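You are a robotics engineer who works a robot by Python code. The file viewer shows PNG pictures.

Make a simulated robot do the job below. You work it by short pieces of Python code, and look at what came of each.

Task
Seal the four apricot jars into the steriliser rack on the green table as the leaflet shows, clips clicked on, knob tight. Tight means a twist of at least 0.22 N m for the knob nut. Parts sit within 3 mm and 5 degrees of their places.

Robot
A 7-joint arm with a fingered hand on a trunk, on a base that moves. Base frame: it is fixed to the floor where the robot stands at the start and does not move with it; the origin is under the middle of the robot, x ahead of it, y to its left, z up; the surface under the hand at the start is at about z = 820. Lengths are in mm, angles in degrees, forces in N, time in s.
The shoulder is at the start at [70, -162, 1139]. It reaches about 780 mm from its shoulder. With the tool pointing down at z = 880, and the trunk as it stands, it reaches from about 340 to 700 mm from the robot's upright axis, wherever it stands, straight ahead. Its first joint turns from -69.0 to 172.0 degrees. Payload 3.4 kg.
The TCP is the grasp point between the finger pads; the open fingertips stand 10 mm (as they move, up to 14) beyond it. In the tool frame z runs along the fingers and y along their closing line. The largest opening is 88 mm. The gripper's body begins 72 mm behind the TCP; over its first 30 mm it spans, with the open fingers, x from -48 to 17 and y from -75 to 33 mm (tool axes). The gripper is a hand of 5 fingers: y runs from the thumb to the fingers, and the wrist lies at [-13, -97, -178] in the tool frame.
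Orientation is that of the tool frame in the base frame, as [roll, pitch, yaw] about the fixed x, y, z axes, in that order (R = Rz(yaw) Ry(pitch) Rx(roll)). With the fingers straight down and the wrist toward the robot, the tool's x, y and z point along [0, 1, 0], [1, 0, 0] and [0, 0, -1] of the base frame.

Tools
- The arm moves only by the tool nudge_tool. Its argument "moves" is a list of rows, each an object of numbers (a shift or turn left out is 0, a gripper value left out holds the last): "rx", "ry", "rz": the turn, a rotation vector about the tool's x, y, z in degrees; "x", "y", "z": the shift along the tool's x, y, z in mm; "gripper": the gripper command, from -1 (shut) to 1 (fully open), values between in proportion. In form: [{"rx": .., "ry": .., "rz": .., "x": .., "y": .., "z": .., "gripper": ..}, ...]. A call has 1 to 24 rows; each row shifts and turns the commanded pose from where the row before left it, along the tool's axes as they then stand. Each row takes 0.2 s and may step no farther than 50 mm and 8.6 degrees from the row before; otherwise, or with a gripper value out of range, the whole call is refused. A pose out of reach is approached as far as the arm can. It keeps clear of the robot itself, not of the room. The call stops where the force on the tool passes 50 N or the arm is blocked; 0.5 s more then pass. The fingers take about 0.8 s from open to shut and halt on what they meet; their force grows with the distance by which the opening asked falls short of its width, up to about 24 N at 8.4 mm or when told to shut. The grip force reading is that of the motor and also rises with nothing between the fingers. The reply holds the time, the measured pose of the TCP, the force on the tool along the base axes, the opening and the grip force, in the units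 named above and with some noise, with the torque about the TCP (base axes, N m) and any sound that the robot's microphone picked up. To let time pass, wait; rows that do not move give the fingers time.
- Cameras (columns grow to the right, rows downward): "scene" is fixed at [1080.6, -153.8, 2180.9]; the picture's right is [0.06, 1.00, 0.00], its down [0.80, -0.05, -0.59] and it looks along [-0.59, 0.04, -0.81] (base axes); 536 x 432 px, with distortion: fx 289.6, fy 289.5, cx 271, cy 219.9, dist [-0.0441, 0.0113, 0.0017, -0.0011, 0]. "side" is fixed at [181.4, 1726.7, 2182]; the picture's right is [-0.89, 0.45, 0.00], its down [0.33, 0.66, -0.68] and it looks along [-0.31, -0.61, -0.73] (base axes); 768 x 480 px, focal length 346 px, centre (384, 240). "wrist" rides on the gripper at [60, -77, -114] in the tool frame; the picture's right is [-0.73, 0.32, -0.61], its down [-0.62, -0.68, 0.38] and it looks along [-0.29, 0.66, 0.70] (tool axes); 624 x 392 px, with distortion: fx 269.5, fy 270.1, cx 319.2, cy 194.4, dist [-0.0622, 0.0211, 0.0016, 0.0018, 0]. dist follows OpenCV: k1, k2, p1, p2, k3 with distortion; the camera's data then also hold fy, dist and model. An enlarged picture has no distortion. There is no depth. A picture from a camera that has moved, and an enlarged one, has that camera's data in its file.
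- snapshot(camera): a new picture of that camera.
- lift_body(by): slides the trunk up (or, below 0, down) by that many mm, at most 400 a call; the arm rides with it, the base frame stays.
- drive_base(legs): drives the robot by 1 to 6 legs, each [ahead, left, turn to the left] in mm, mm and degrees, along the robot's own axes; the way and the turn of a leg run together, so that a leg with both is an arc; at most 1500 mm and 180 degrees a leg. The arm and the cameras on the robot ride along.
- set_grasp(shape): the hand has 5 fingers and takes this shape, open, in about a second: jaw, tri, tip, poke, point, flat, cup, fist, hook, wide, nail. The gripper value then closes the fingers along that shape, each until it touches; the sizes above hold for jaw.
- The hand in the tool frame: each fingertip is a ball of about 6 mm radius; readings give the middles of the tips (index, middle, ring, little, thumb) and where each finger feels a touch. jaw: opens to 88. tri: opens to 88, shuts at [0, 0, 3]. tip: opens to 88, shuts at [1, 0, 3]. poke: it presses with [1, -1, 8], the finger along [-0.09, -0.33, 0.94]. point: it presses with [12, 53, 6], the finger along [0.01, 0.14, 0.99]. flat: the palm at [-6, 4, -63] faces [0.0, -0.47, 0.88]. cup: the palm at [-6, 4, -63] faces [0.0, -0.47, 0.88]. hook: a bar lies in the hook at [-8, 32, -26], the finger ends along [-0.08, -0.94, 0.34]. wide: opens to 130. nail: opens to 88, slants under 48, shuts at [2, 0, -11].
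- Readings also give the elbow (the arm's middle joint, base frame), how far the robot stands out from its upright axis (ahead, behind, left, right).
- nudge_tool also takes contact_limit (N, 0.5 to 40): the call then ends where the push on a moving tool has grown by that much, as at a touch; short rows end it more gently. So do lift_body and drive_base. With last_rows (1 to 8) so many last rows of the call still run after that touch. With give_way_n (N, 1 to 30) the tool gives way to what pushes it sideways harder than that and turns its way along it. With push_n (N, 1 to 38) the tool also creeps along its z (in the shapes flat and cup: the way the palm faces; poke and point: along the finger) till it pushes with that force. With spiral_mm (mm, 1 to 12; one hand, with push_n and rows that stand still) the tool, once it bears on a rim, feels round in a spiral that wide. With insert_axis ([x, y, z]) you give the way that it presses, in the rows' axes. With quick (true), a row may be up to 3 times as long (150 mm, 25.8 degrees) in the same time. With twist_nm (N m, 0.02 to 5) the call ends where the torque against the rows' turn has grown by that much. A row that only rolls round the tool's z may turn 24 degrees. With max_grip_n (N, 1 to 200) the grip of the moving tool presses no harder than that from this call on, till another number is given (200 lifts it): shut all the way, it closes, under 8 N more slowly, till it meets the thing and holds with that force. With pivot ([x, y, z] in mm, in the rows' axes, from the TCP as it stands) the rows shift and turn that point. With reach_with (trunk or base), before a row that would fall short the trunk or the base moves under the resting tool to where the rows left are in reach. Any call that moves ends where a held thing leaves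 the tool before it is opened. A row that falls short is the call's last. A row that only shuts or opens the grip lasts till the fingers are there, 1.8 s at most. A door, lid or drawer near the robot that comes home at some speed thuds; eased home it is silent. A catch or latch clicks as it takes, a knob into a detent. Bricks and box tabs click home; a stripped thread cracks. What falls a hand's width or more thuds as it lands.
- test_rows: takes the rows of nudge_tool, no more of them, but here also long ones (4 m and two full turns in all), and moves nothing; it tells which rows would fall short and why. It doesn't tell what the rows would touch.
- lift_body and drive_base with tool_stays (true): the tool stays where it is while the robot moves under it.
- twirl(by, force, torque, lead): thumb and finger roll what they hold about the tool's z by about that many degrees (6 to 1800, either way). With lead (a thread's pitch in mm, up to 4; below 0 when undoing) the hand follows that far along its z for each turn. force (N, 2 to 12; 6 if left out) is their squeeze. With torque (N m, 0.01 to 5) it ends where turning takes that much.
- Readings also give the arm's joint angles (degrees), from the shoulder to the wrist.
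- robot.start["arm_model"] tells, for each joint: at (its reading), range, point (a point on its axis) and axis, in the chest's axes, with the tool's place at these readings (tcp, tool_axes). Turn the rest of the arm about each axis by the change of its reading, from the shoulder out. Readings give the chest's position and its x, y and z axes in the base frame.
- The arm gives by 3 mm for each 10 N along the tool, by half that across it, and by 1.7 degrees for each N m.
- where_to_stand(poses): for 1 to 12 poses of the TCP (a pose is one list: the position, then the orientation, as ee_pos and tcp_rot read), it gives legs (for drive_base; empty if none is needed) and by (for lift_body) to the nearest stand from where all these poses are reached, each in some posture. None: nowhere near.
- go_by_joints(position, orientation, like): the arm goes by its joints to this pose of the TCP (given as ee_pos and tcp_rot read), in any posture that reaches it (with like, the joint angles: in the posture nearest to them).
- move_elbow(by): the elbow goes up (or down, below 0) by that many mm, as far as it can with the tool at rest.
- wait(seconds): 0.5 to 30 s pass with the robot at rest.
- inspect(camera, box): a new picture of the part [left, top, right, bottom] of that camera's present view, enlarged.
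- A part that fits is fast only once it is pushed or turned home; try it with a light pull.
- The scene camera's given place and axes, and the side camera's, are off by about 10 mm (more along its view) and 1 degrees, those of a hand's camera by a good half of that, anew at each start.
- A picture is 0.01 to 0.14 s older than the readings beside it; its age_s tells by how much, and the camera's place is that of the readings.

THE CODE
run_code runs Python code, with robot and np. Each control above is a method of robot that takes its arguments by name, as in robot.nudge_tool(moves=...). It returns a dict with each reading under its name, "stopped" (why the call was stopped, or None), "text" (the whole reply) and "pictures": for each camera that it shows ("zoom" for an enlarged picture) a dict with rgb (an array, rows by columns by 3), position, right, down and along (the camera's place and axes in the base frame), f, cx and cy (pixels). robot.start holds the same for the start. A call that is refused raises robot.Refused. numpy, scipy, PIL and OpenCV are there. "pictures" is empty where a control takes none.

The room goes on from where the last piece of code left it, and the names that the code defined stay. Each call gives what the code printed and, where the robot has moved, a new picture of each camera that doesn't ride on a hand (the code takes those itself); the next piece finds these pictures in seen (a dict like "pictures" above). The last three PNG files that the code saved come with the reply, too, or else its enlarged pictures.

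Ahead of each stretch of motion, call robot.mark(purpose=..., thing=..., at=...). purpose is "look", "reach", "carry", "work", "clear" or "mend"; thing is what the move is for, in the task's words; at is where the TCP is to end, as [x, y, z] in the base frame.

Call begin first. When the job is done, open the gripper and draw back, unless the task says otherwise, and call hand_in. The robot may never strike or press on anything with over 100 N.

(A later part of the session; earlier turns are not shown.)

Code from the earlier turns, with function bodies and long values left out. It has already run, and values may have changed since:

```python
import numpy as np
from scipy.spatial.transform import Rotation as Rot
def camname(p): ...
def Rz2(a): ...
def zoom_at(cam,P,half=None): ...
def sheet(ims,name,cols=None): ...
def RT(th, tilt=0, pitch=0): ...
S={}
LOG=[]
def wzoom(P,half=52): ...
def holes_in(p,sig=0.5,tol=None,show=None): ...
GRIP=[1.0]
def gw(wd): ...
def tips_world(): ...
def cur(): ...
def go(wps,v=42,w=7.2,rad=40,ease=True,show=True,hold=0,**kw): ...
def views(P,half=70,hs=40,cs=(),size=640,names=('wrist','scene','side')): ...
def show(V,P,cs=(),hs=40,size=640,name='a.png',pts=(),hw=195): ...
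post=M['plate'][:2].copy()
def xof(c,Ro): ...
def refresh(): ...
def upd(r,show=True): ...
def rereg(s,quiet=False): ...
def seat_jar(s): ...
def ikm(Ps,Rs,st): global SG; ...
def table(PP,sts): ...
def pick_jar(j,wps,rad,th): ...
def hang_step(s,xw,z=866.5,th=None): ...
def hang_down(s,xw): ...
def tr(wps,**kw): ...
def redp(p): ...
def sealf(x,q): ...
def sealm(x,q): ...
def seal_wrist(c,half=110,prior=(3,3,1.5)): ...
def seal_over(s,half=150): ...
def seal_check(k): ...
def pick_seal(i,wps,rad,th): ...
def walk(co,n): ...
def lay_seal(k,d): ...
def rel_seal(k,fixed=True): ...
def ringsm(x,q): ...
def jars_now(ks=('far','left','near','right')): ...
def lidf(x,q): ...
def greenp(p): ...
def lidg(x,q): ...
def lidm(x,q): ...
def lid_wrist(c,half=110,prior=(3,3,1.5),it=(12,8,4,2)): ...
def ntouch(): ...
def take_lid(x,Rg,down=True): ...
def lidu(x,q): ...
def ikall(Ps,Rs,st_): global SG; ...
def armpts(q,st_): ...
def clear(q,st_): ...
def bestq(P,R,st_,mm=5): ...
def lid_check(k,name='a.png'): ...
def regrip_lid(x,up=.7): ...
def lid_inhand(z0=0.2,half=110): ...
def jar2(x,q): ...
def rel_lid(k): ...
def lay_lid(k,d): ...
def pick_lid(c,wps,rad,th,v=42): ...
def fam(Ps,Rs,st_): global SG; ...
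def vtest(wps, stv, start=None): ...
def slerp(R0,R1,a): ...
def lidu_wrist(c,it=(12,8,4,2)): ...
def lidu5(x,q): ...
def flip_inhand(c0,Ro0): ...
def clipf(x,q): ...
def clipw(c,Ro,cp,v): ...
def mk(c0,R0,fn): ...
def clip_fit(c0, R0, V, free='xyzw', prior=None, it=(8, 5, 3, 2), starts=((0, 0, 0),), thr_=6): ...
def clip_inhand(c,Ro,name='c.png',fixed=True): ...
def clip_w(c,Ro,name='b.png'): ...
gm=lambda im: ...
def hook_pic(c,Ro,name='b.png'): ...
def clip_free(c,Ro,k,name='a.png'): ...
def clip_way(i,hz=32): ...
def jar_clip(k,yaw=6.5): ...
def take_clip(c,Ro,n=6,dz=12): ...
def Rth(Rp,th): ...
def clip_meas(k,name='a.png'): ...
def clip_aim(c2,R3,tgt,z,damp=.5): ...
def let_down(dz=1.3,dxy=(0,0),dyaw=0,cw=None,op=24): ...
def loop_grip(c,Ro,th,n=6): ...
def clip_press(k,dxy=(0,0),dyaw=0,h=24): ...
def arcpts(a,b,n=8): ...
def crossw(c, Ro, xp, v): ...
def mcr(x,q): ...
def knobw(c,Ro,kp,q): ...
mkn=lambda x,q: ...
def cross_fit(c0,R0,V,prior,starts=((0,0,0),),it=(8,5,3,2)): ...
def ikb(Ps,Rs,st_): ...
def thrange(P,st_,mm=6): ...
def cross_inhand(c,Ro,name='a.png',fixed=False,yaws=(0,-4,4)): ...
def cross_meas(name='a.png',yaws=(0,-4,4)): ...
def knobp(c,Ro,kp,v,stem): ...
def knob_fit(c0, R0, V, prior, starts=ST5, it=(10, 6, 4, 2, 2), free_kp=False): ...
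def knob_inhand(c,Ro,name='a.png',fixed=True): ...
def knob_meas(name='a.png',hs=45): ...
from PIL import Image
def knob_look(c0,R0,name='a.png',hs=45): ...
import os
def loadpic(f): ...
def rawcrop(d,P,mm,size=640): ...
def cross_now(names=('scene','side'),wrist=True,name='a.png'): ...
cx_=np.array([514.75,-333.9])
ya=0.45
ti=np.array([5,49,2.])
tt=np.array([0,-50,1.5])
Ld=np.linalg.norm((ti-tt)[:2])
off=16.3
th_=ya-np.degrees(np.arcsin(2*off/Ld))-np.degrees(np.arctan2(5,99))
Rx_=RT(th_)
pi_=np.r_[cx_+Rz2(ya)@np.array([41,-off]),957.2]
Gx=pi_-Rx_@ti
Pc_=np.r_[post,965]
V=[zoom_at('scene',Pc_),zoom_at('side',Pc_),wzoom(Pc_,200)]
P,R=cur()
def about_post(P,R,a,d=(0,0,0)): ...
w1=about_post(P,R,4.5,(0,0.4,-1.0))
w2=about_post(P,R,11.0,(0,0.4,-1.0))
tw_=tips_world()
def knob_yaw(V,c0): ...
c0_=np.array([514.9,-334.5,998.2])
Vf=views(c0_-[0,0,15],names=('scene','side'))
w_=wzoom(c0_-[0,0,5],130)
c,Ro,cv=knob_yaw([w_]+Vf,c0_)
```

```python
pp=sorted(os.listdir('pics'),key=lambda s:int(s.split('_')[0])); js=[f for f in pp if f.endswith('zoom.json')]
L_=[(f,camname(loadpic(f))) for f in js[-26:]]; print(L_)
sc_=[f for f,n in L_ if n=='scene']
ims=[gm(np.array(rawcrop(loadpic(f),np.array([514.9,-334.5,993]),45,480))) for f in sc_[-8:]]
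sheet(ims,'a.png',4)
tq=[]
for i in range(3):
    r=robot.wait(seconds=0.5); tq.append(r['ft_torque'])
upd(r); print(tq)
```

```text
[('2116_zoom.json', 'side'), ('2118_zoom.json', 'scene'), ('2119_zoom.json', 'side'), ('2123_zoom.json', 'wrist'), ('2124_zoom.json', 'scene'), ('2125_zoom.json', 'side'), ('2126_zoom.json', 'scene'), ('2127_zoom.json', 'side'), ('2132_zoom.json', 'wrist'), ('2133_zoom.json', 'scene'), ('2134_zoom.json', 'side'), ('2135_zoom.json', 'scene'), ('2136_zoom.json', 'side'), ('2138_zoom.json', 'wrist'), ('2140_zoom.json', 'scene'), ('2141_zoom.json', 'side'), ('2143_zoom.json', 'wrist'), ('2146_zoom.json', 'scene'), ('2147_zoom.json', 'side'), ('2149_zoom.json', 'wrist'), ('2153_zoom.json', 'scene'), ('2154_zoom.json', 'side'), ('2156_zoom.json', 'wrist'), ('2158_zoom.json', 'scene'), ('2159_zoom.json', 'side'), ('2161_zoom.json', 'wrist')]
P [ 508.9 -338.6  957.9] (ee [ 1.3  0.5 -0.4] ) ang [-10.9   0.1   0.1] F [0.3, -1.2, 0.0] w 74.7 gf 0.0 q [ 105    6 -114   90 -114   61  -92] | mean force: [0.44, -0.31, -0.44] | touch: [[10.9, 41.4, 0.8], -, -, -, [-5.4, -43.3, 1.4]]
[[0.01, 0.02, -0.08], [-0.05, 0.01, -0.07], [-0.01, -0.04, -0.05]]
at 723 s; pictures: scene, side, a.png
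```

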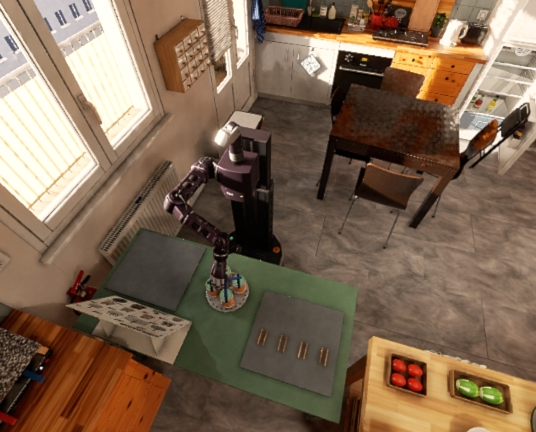

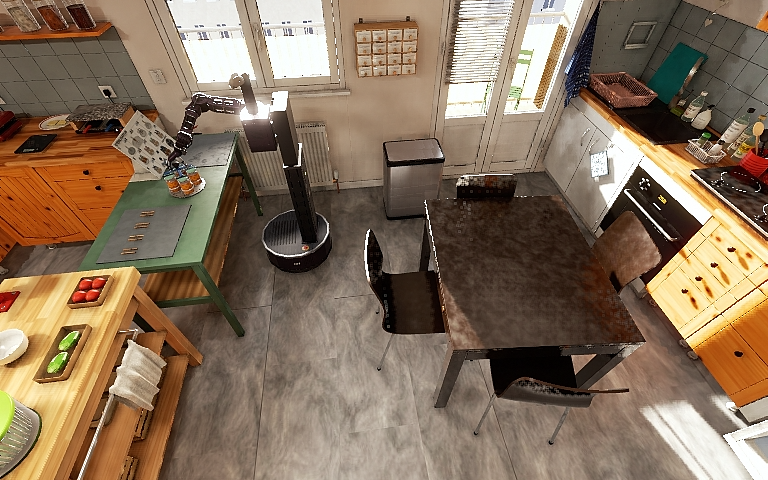

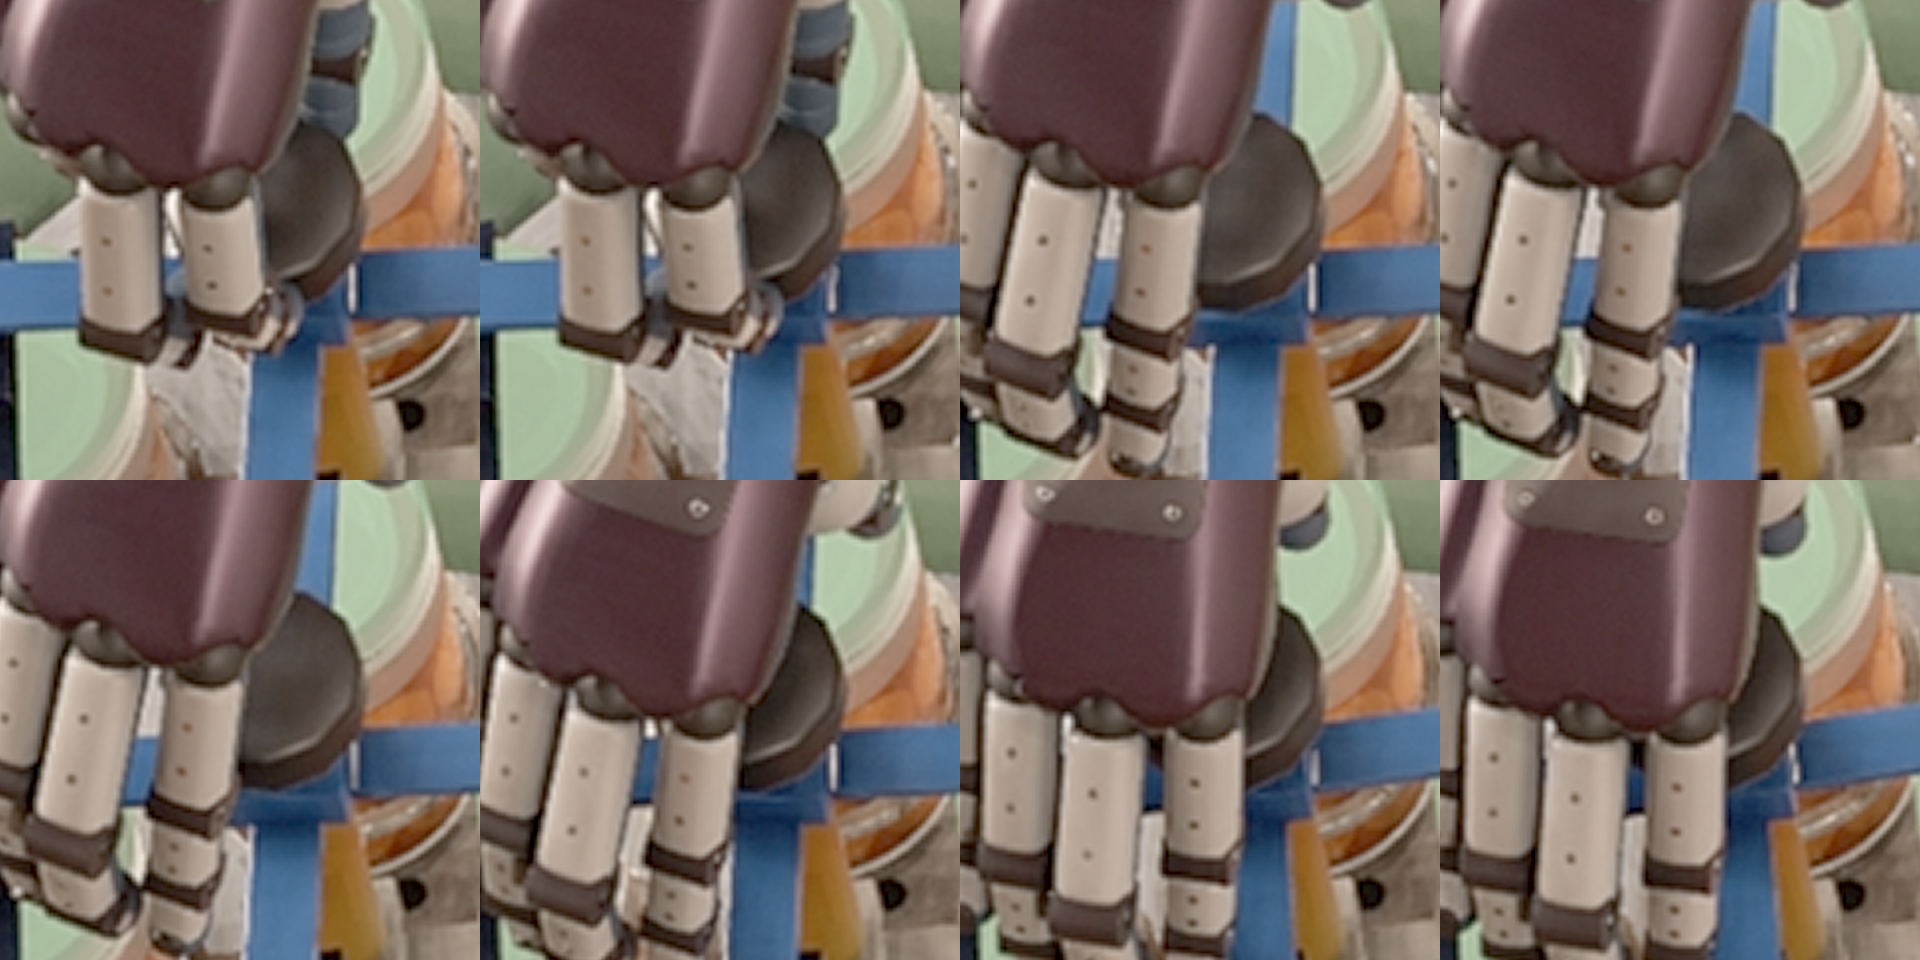

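```python
ims=[]
for f in ['2140_zoom.json','2146_zoom.json','2158_zoom.json','2141_zoom.json','2147_zoom.json','2159_zoom.json']:
    d=loadpic(f); im=np.array(rawcrop(d,np.array([514.9,-334.5,993]) if 0 else np.array([514.9,-334.5,993]),40,1000)); ims.append(im)
def g2(a): return (255*np.clip(a/150.,0,1)**0.7).astype(np.uint8)
top=[g2(i[220:700,380:860]) for i in ims[:3]]
bot=[g2(i[130:610,150:630]) for i in ims[3:]]
Image.fromarray(np.vstack([np.hstack(top),np.hstack(bot)])).resize((1920,1280),Image.BICUBIC).save('a.png')
cX,RX=cross_now(name='b.png')
```

```text
fixed [ 514.68 -334.61  966.78    0.39    0.62    1.27] 27.0
fixed, level [ 514.49 -334.88  966.95    0.      0.      1.24] 26.8
all [ 514.73 -335.2   966.69    0.33    0.76    0.26] 30.0
fixed [ 514.63 -334.05  969.51    0.54    1.69    6.01] 30.5
fixed, level [ 514.51 -334.07  968.28    0.      0.      6.55] 30.1
all [ 514.78 -334.32  969.2     0.71    1.84    5.25] 33.9
fixed [ 514.46 -334.07  969.45    0.1     0.48    8.15] 32.0
fixed, level [ 514.54 -334.15  969.34    0.      0.      8.58] 32.0
all [ 514.37 -334.27  969.3     0.06    0.36    8.44] 40.3
at 724 s; pictures: a.png, b.png
```

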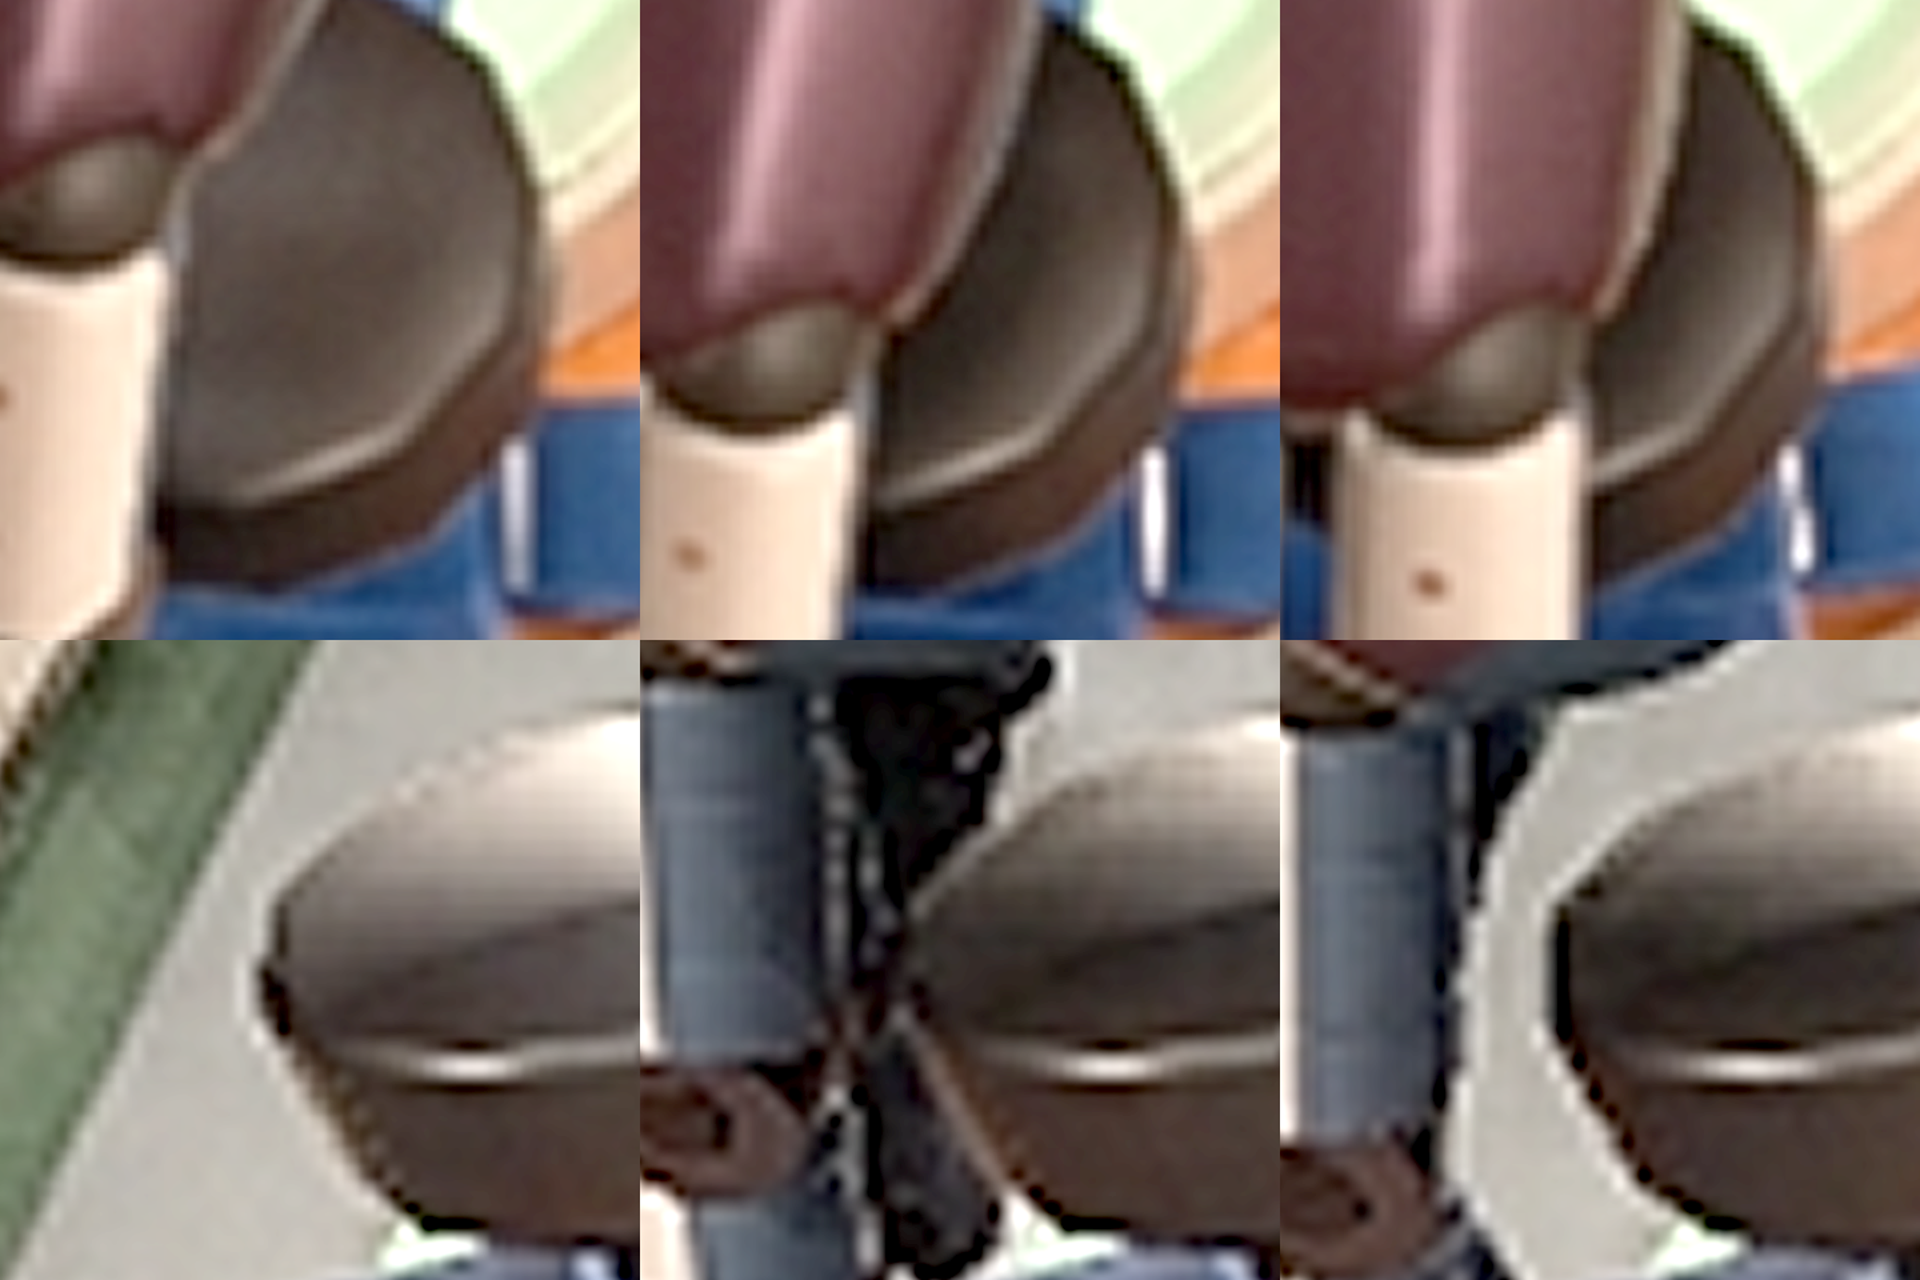

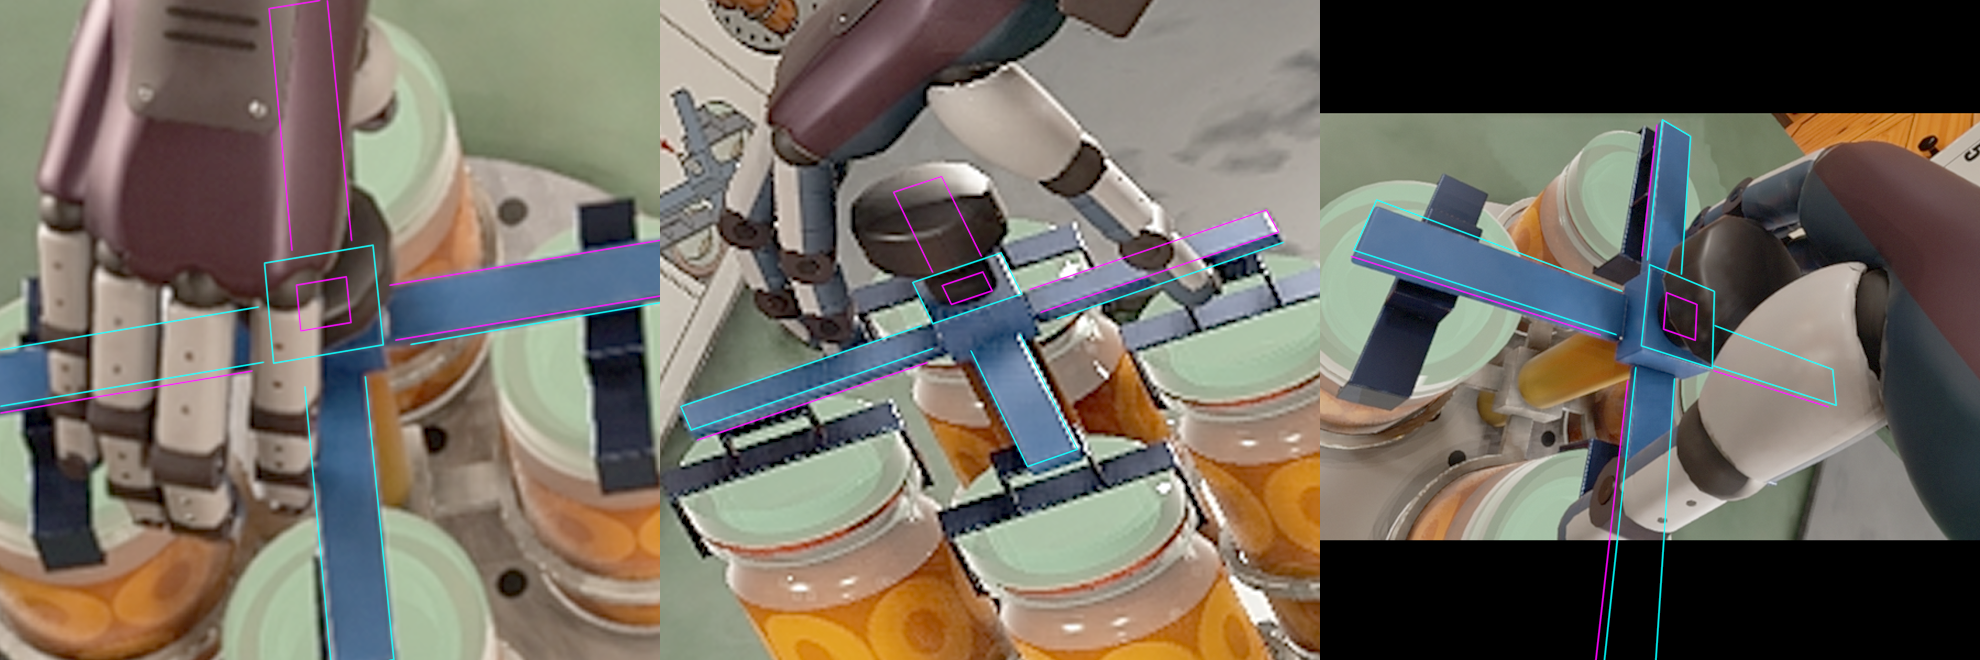

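```python
P,R=cur()
w1=about_post(P,R,-4.5,(0,0,1.5)); w2=(w1[0]+[0.5,0.5,17],w1[1])
Gk=np.array([514.85,-334.55,995.0]); Rk=RT(-4)
robot.mark(purpose='reach',thing='knob nut',at=[float(a) for a in Gk])
r=go([(*w1,1.0),(*w2,1.0),(Gk,Rk,1.0)],v=6,w=2.5,rad=3,hold=1)
r=upd(robot.set_grasp(shape='tri')); GRIP[0]=1.0
c0_=np.array([514.9,-334.5,998.2])
Vf=views(c0_-[0,0,15],names=('scene','side')); w_=wzoom(c0_-[0,0,5],130)
print('fixed'); c,Ro,cv=knob_yaw(Vf,c0_); print('all'); c,Ro,cv=knob_yaw([w_]+Vf,c0_)
sheet([gm(i) for i in show([w_]+Vf,c0_-[0,0,10],cv,hs=30,size=660,hw=200,name=None)],'b.png',3)
def cross_q(yaws=(1,4,7,10)):
    V=views(np.r_[post,960],names=('scene','side'))
    o=[cross_fit([514.6,-334,969.6],Rot.from_euler('z',y,degrees=True).as_matrix(),V,[3,3,2,4],starts=((0,0,0),)) for y in yaws]
    c,Ro,sc,cv=max(o,key=lambda a:a[2]); print('cross',xof(c,Ro).round(2),round(sc,1)); return V,c,Ro,cv
V,c,Ro,cv=cross_q()
sheet([gm(i) for i in show(V,c-[0,0,15],cv,hs=120,size=900,name=None)],'a.png',2)
```

```text
P [ 515.8 -333.7  996.2] (ee [ 0.8 -0.4  0.5] ) ang [-3.8  0.1 -0.2] F [0.3, 0.3, 0.4] w 84.9 gf 0.0 q [ 108    8 -110   89 -109   59 -104] | 
   off target [0.9 0.8 1.2] [ 0.1 -0.2  0.2] stopped: None
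P [ 515.7 -333.9  995.9] (ee [ 0.8 -0.4  0.5] ) ang [-3.8  0.1 -0.2] F [0.5, 0.2, 0.0] w 85.5 gf 0.0 q [ 108    8 -110   89 -109   59 -104] | 
fixed
(np.float32(35.0), [514.9, -334.8, 998.2, 0.0, 0.0, -45.2])
(np.float32(35.0), [514.9, -334.8, 998.2, 0.0, 0.0, -36.7])
(np.float32(34.6), [515.0, -334.9, 998.2, 0.0, 0.0, -59.0])
(np.float32(34.4), [514.9, -334.8, 998.2, 0.0, 0.0, -33.9])
all
(np.float32(50.0), [514.8, -335.2, 998.3, 0.0, 0.0, -34.4])
(np.float32(49.8), [514.9, -335.2, 998.2, 0.0, 0.0, -34.2])
(np.float32(49.7), [514.8, -335.2, 998.2, 0.0, 0.0, -34.1])
(np.float32(49.3), [514.9, -335.1, 998.2, 0.0, 0.0, -33.2])
cross [ 514.5  -334.02  969.62    0.      0.      8.58] 35.6
at 728 s; pictures: scene, side, b.png, a.png
```

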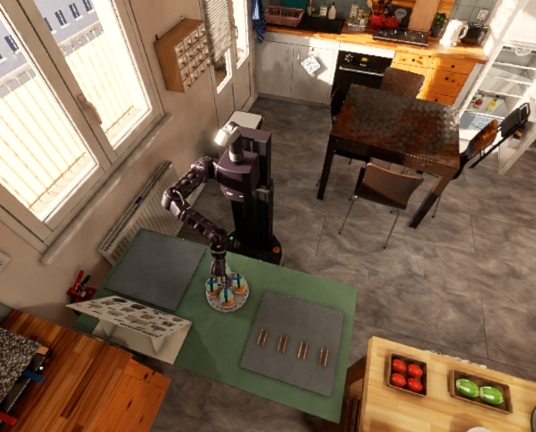

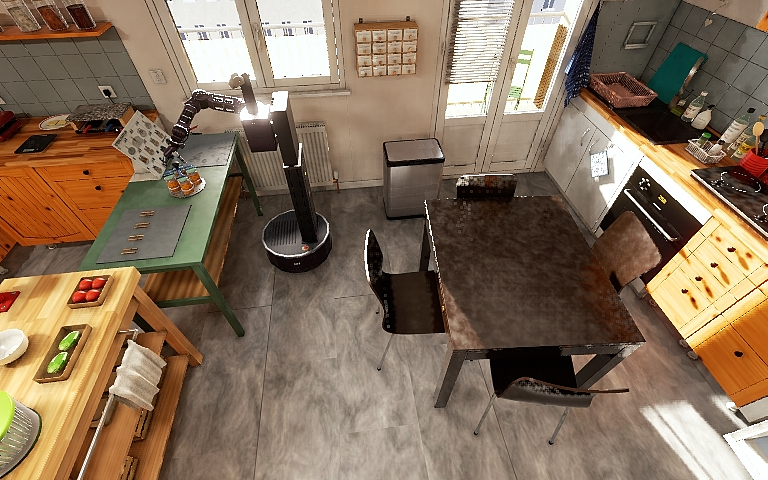

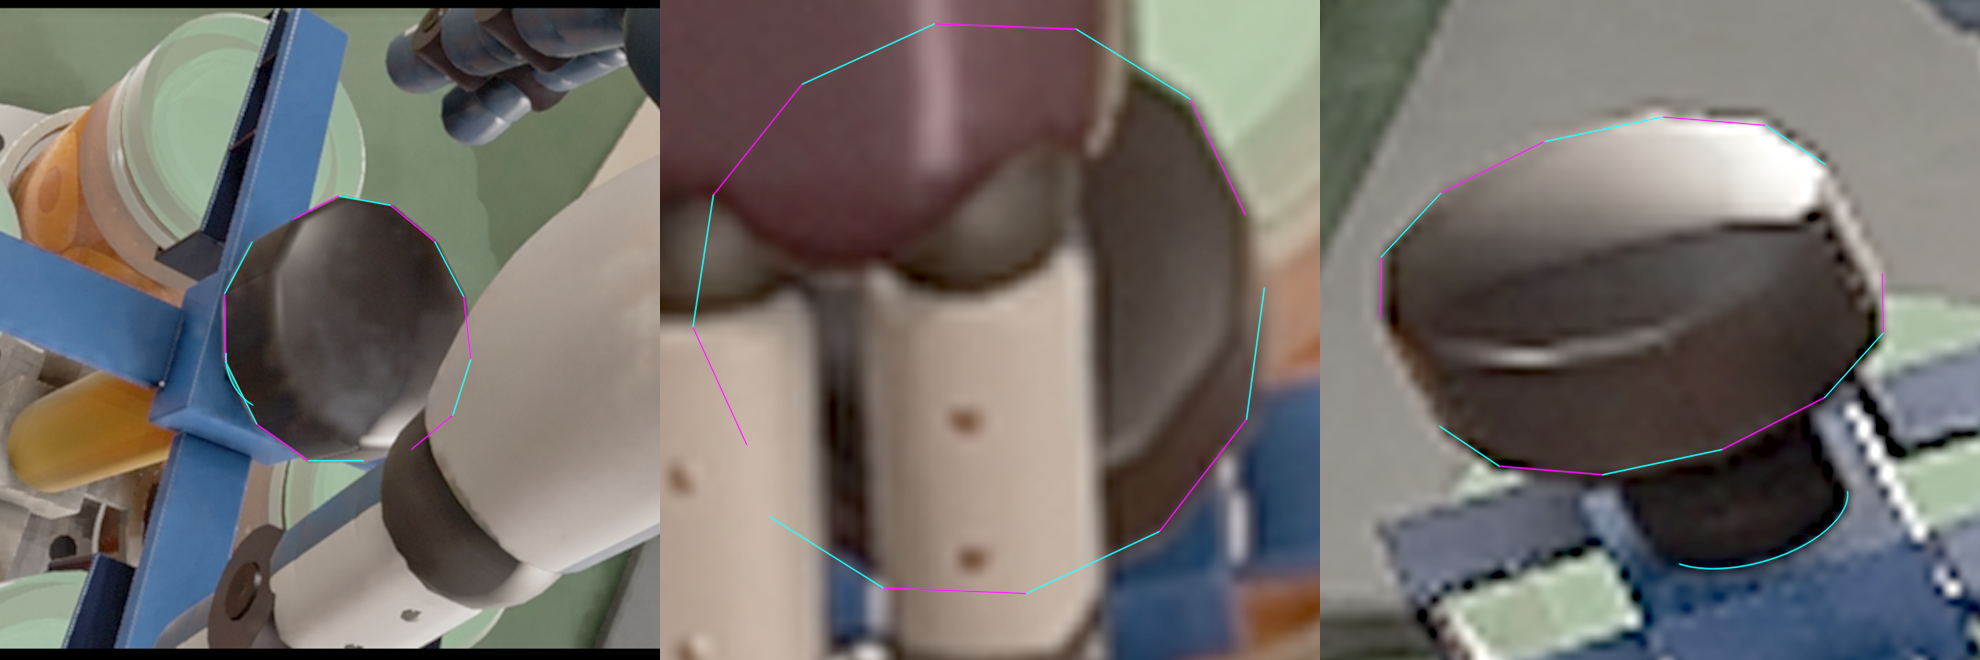

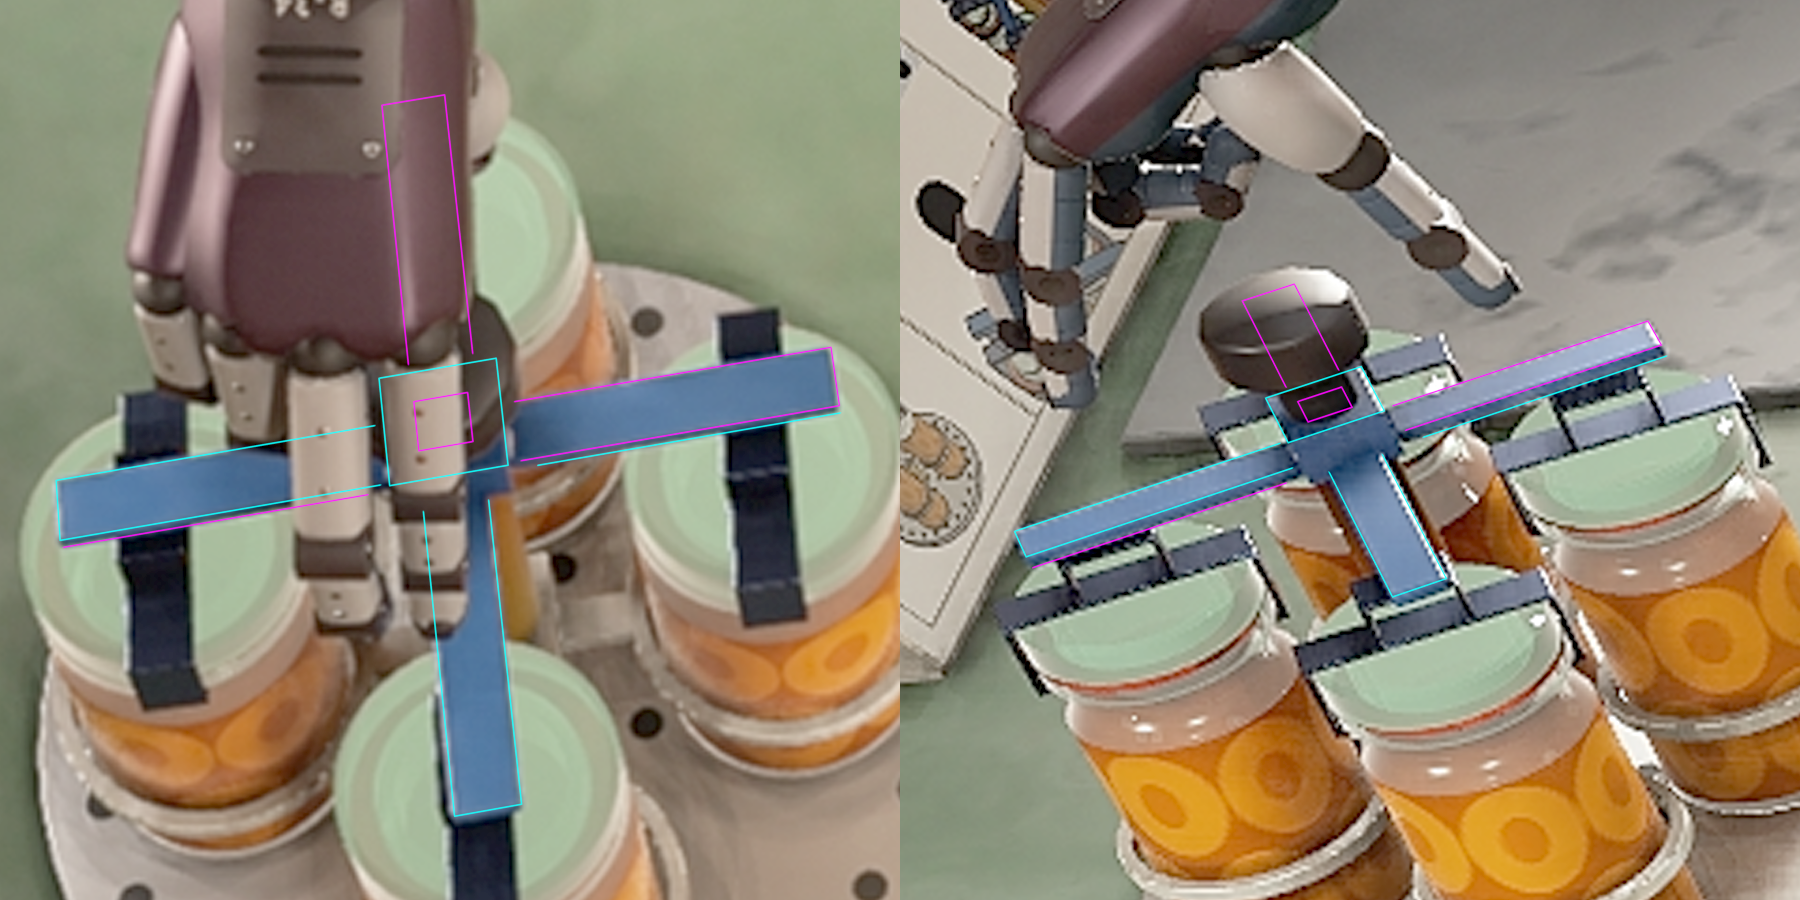

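```python
P,R=cur(); d_=R.T@(np.array([514.85,-334.6,995.2])-P)
r=robot.nudge_tool(moves=[{'x':float(d_[0]),'y':float(d_[1]),'z':float(d_[2]),'gripper':gw(50)},{'x':0},{'gripper':-1.0},{'x':0},{'x':0}],max_grip_n=22); GRIP[0]=-1.0
upd(r); print(r['ft_torque'])
if ntouch()>=3:
    P,R=cur(); robot.mark(purpose='work',thing='knob nut',at=[float(a) for a in P])
    r1=robot.nudge_tool(moves=[{'rz':2.0}]*8+[{'x':0}],twist_nm=0.30)
    if r1['stopped']:
        r2=robot.nudge_tool(moves=[{'gripper':gw(60)}]); GRIP[0]=gw(60)
        LOG.append(r1['text']); print(r1['text']); upd(r2)
    else:
        print(r1['text']); upd(r1)
    V,c,Ro,cv=cross_q()
    Vf=views(c0_-[0,0,15],names=('scene','side')); w_=wzoom(c0_-[0,0,5],130)
    print('all'); c,Ro,cvk=knob_yaw([w_]+Vf,c0_)
    sheet([gm(i) for i in show([w_]+Vf,c0_-[0,0,10],cvk,hs=30,size=660,hw=200,name=None)],'b.png',3)
    sheet([gm(i) for i in show(V,np.r_[post,955],cv,hs=120,size=900,name=None)],'a.png',2)
```

```text
P [ 514.6 -335.2  995.2] (ee [0.8 0.2 0.7] ) ang [-3.9  0.  -0.3] F [0.5, -0.3, 0.5] w 29.2 gf 19.1 q [ 108    8 -110   90 -109   59 -103] | mean force: [0.33, -0.1, 0.0] | touch: [[5.9, 16.7, 3.3], [-6.4, 18.1, 3.6], -, -, [0.5, -17.6, 3.5]]
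[-0.01, -0.01, -0.03]
t: 733.1
ee_pos: [517.1, -333.2, 996.0]
tcp_rot: [179.9, -0.3, 75.7]
force: [1.0, 0.6, -0.6]
ft_torque: [-0.01, -0.01, 0.36]
gripper_width: 25.3
grasp_force: 21.8
shape: tri
fingertips: [[7.5, 19.0, 3.1], [-6.9, 21.0, 3.2], [-21.4, -2.9, -54.2], [-31.3, -3.7, -59.0], [-3.0, -20.8, 2.3]]
touch: [[6.3, 17.8, 2.7], [-5.9, 18.4, 3.0], -, -, [-1.7, -18.0, 2.3]]
joint angles: [108.4, 4.9, -110.7, 87.9, -109.3, 65.5, -93.1]
elbow: [262.0, -520.4, 1242.1]
joints allow a turn about the tool's z of: [50.0, -50.0]
trunk travel left (down, up): [-640.0, 300.0]
robot x, y, heading: [-31.8, -246.7, -18.6]
stands out: [603.0, 261.0, 261.0, 261.0]
chest position: [-34.3, -251.9, 1153.9]
chest axes: [[0.9475, -0.3199, -0.0013], [0.3199, 0.9475, 0.0006], [0.0011, -0.001, 1.0]]
stopped in row 7: the torque grew by the amount asked; the commanded pose is now the measured one
P [ 515.3 -334.8  994.9] (ee [ 2.  -0.   0.1] ) ang [-14.8   0.1  -0. ] F [0.7, 0.0, -0.5] w 60.2 gf 0.1 q [ 108    5 -111   88 -109   66  -93] | mean force: [0.38, 0.44, 0.28]
cross [ 514.44 -333.97  969.67    0.      0.      8.44] 35.0
all
(np.float32(52.8), [515.1, -335.0, 998.6, 0.0, 0.0, -34.7])
(np.float32(52.3), [515.1, -335.0, 998.6, 0.0, 0.0, -34.9])
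(np.float32(52.2), [515.1, -335.0, 998.5, 0.0, 0.0, -34.6])
(np.float32(52.1), [515.1, -335.0, 998.6, 0.0, 0.0, -34.8])
at 734 s; pictures: scene, side, b.png, a.png
```

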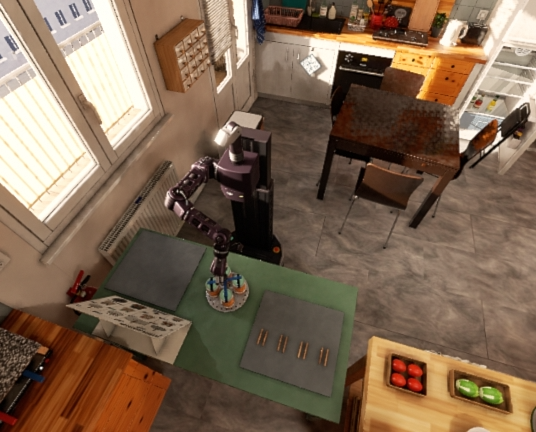

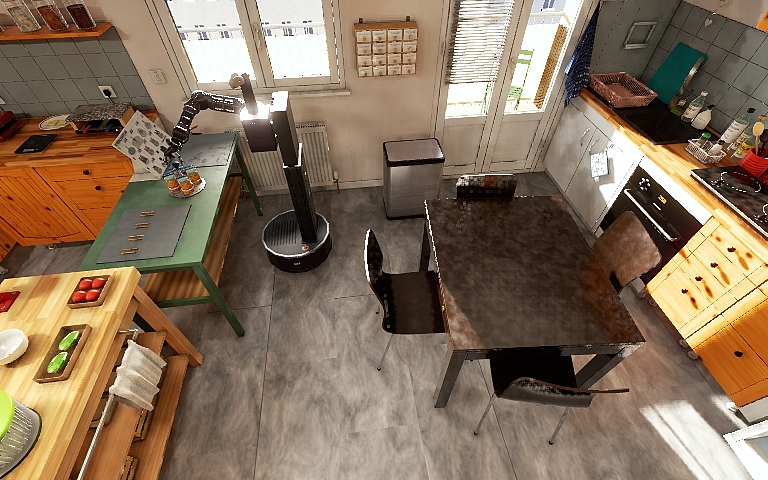

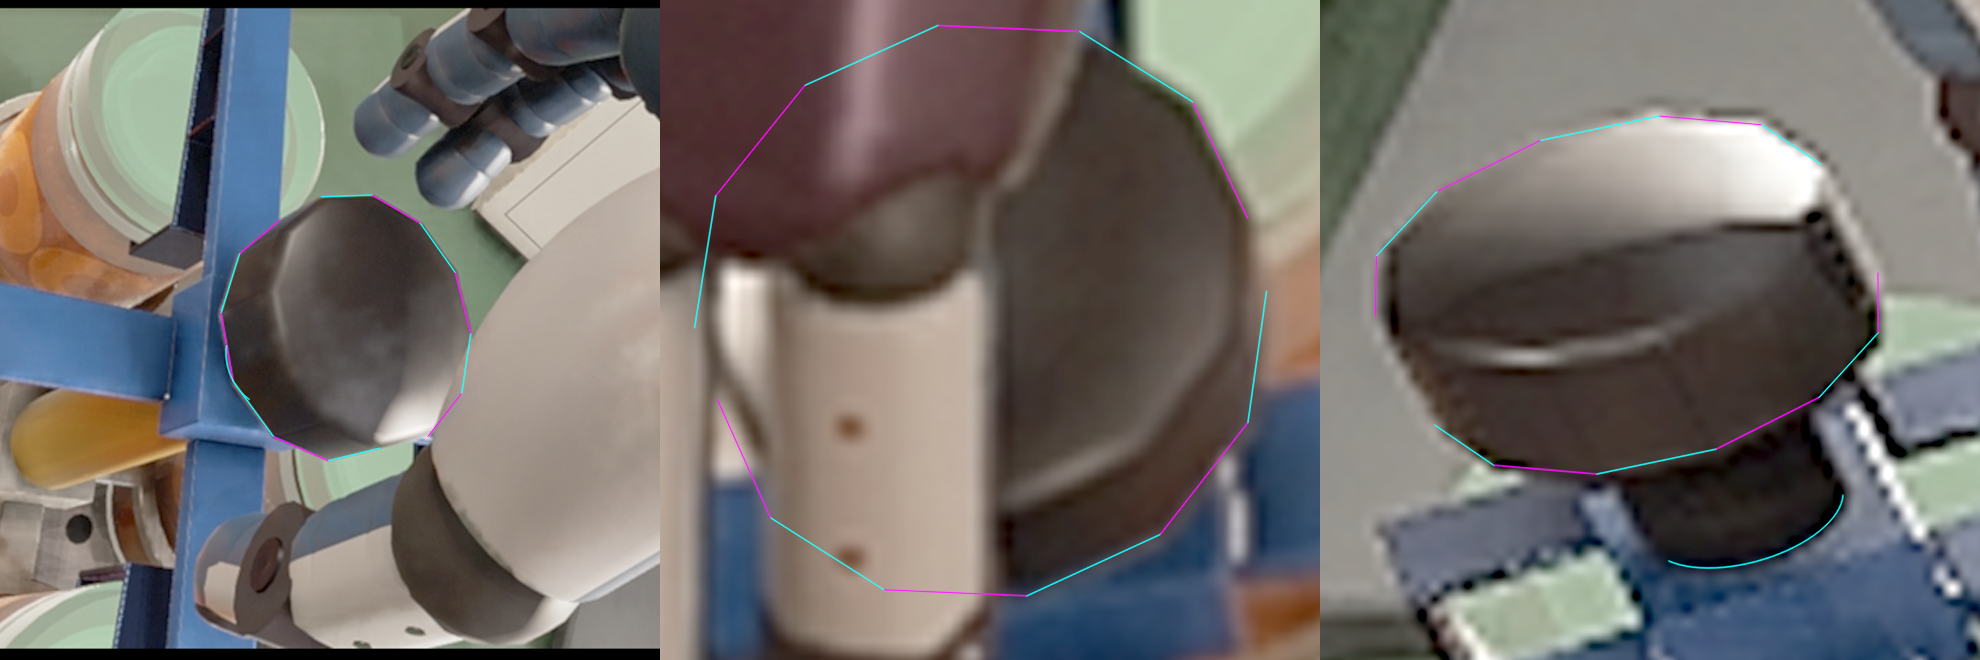

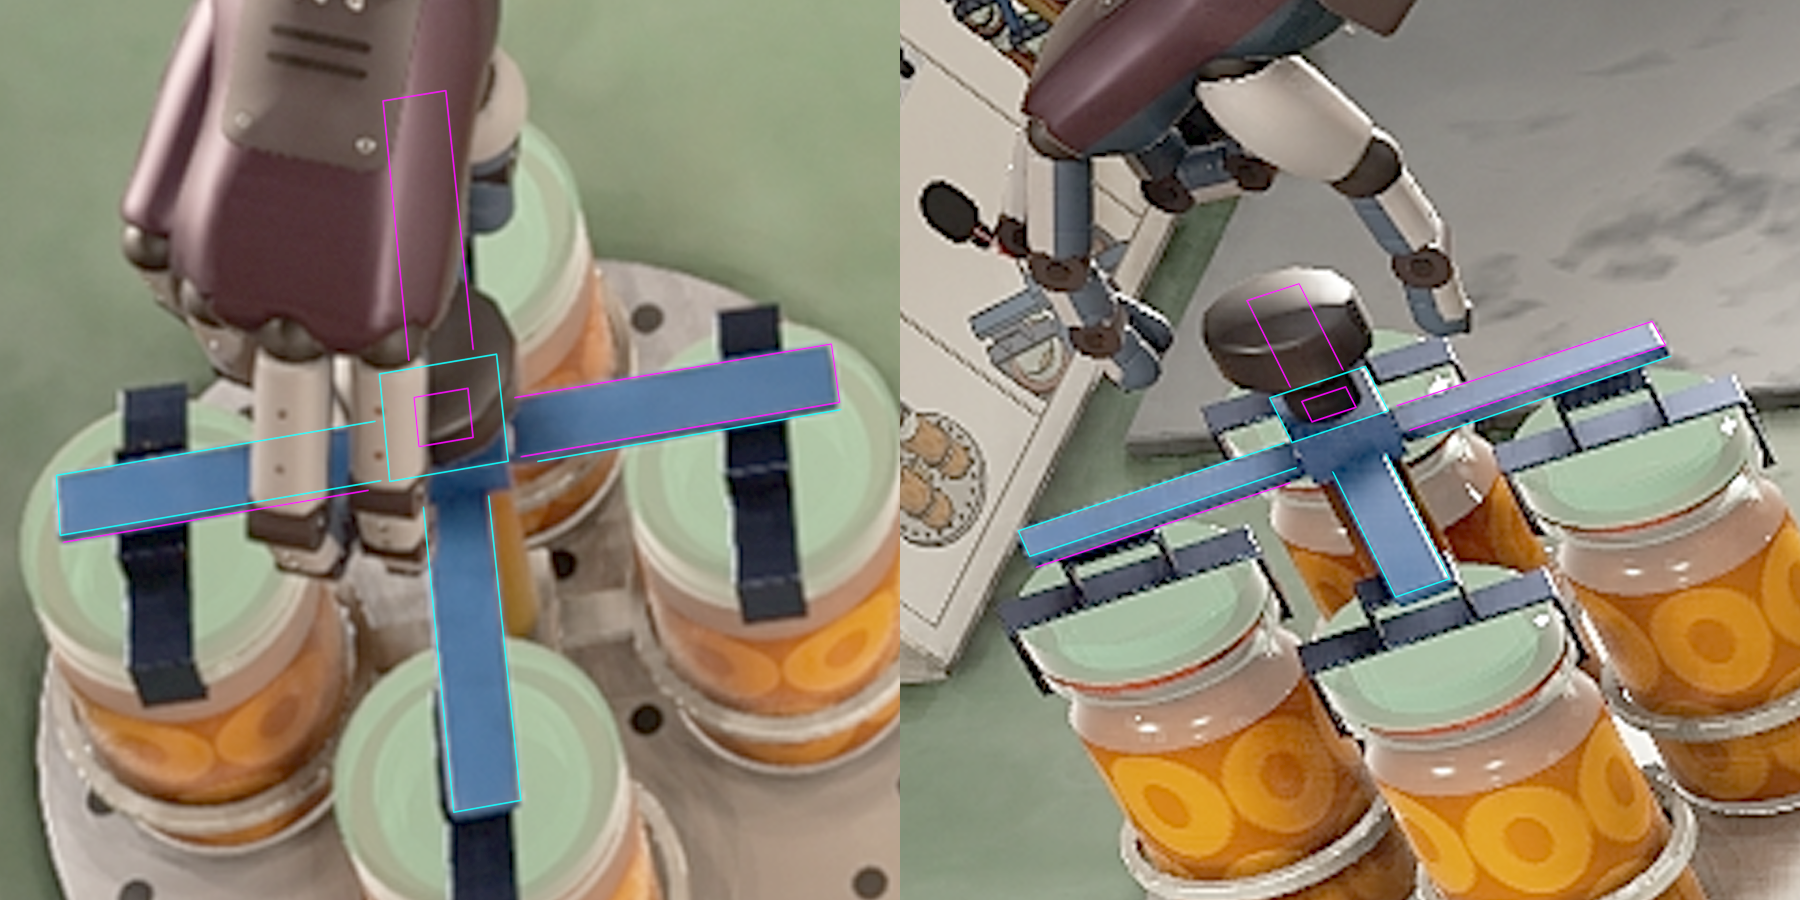

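```python
P,R=cur(); robot.mark(purpose='work',thing='knob nut',at=[514.85,-334.6,995.2])
r=go([(np.array([514.85,-334.7,995.2]),RT(-4.7),gw(48))],v=6,w=5,hold=1,show=False)
r=robot.nudge_tool(moves=[{'gripper':-1.0},{'x':0}],max_grip_n=24); GRIP[0]=-1.0
upd(r); print(r['ft_torque'])
if ntouch()>=3:
    r1=robot.nudge_tool(moves=[{'rz':2.0}]*12+[{'x':0}],twist_nm=0.50)
    print(r1['text']); upd(r1)
    V,c,Ro,cv=cross_q()
    Vf=views(c0_-[0,0,15],names=('scene','side')); w_=wzoom(c0_-[0,0,5],130)
    print('all'); c,Ro,cvk=knob_yaw([w_]+Vf,c0_)
    sheet([gm(i) for i in show([w_]+Vf,c0_-[0,0,10],cvk,hs=30,size=660,hw=200,name=None)],'b.png',3)
    _=holes_in(V[0])
```

```text
P [ 514.8 -334.6  995.6] (ee [ 1.5  0.4 -0.6] ) ang [-4.9 -0.1  0.1] F [0.2, 0.7, -0.5] w 24.1 gf 23.6 q [ 108    8 -110   89 -109   60 -103] | mean force: [0.36, 0.13, 0.26] | touch: [[6.8, 17.1, 4.1], [-7.8, 18.3, 4.3], -, -, [0.2, -17.9, 2.6]]
[0.05, -0.04, 0.07]
t: 741.2
ee_pos: [519.0, -330.6, 995.9]
tcp_rot: [179.3, -0.5, 64.9]
force: [8.9, 7.2, 0.3]
ft_torque: [0.0, 0.02, 0.21]
gripper_width: 24.3
grasp_force: 23.6
shape: tri
fingertips: [[6.4, 17.9, 2.8], [-8.9, 22.1, 2.7], [-20.9, -3.4, -54.9], [-31.1, -4.7, -58.0], [9.1, -15.7, 1.8]]
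touch: [[4.7, 15.4, 3.0], [-9.3, 18.9, 3.9], -, -, [7.2, -12.5, 2.6]]
joint angles: [111.1, 0.3, -114.5, 85.5, -106.0, 68.7, -82.3]
elbow: [262.4, -494.3, 1255.9]
joints allow a turn about the tool's z of: [40.0, -60.0]
trunk travel left (down, up): [-641.0, 299.0]
robot x, y, heading: [-31.7, -246.7, -18.5]
stands out: [601.0, 261.0, 261.0, 261.0]
chest position: [-32.7, -248.8, 1154.3]
chest axes: [[0.9476, -0.3195, -0.0021], [0.3195, 0.9476, -0.0007], [0.0022, 0.0, 1.0]]
stopped in row 12: the torque grew by the amount asked; the commanded pose is now the measured one
P [ 516.9 -330.9  995.5] (ee [2.1 0.3 0.4] ) ang [-25.    0.4  -0.7] F [8.9, 7.2, 0.3] w 24.3 gf 23.6 q [ 111    0 -114   86 -106   69  -82] | touch: [[4.7, 15.4, 3.0], [-9.3, 18.9, 3.9], -, -, [7.2, -12.5, 2.6]] | stopped in row 12: the torque grew by the amount asked; the commanded pose is now the measured one
cross [ 514.45 -333.64  969.69    0.      0.      7.74] 36.2
all
(np.float32(43.9), [515.4, -334.6, 998.3, 0.0, 0.0, -37.8])
(np.float32(43.7), [515.4, -334.6, 998.4, 0.0, 0.0, -34.9])
(np.float32(43.5), [515.4, -334.6, 998.4, 0.0, 0.0, -35.9])
(np.float32(43.3), [515.3, -334.4, 998.3, 0.0, 0.0, -44.3])
holes 13 median offset px [-0.3 -0.4] f 1729.9
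at 741 s; pictures: scene, side, b.png
```

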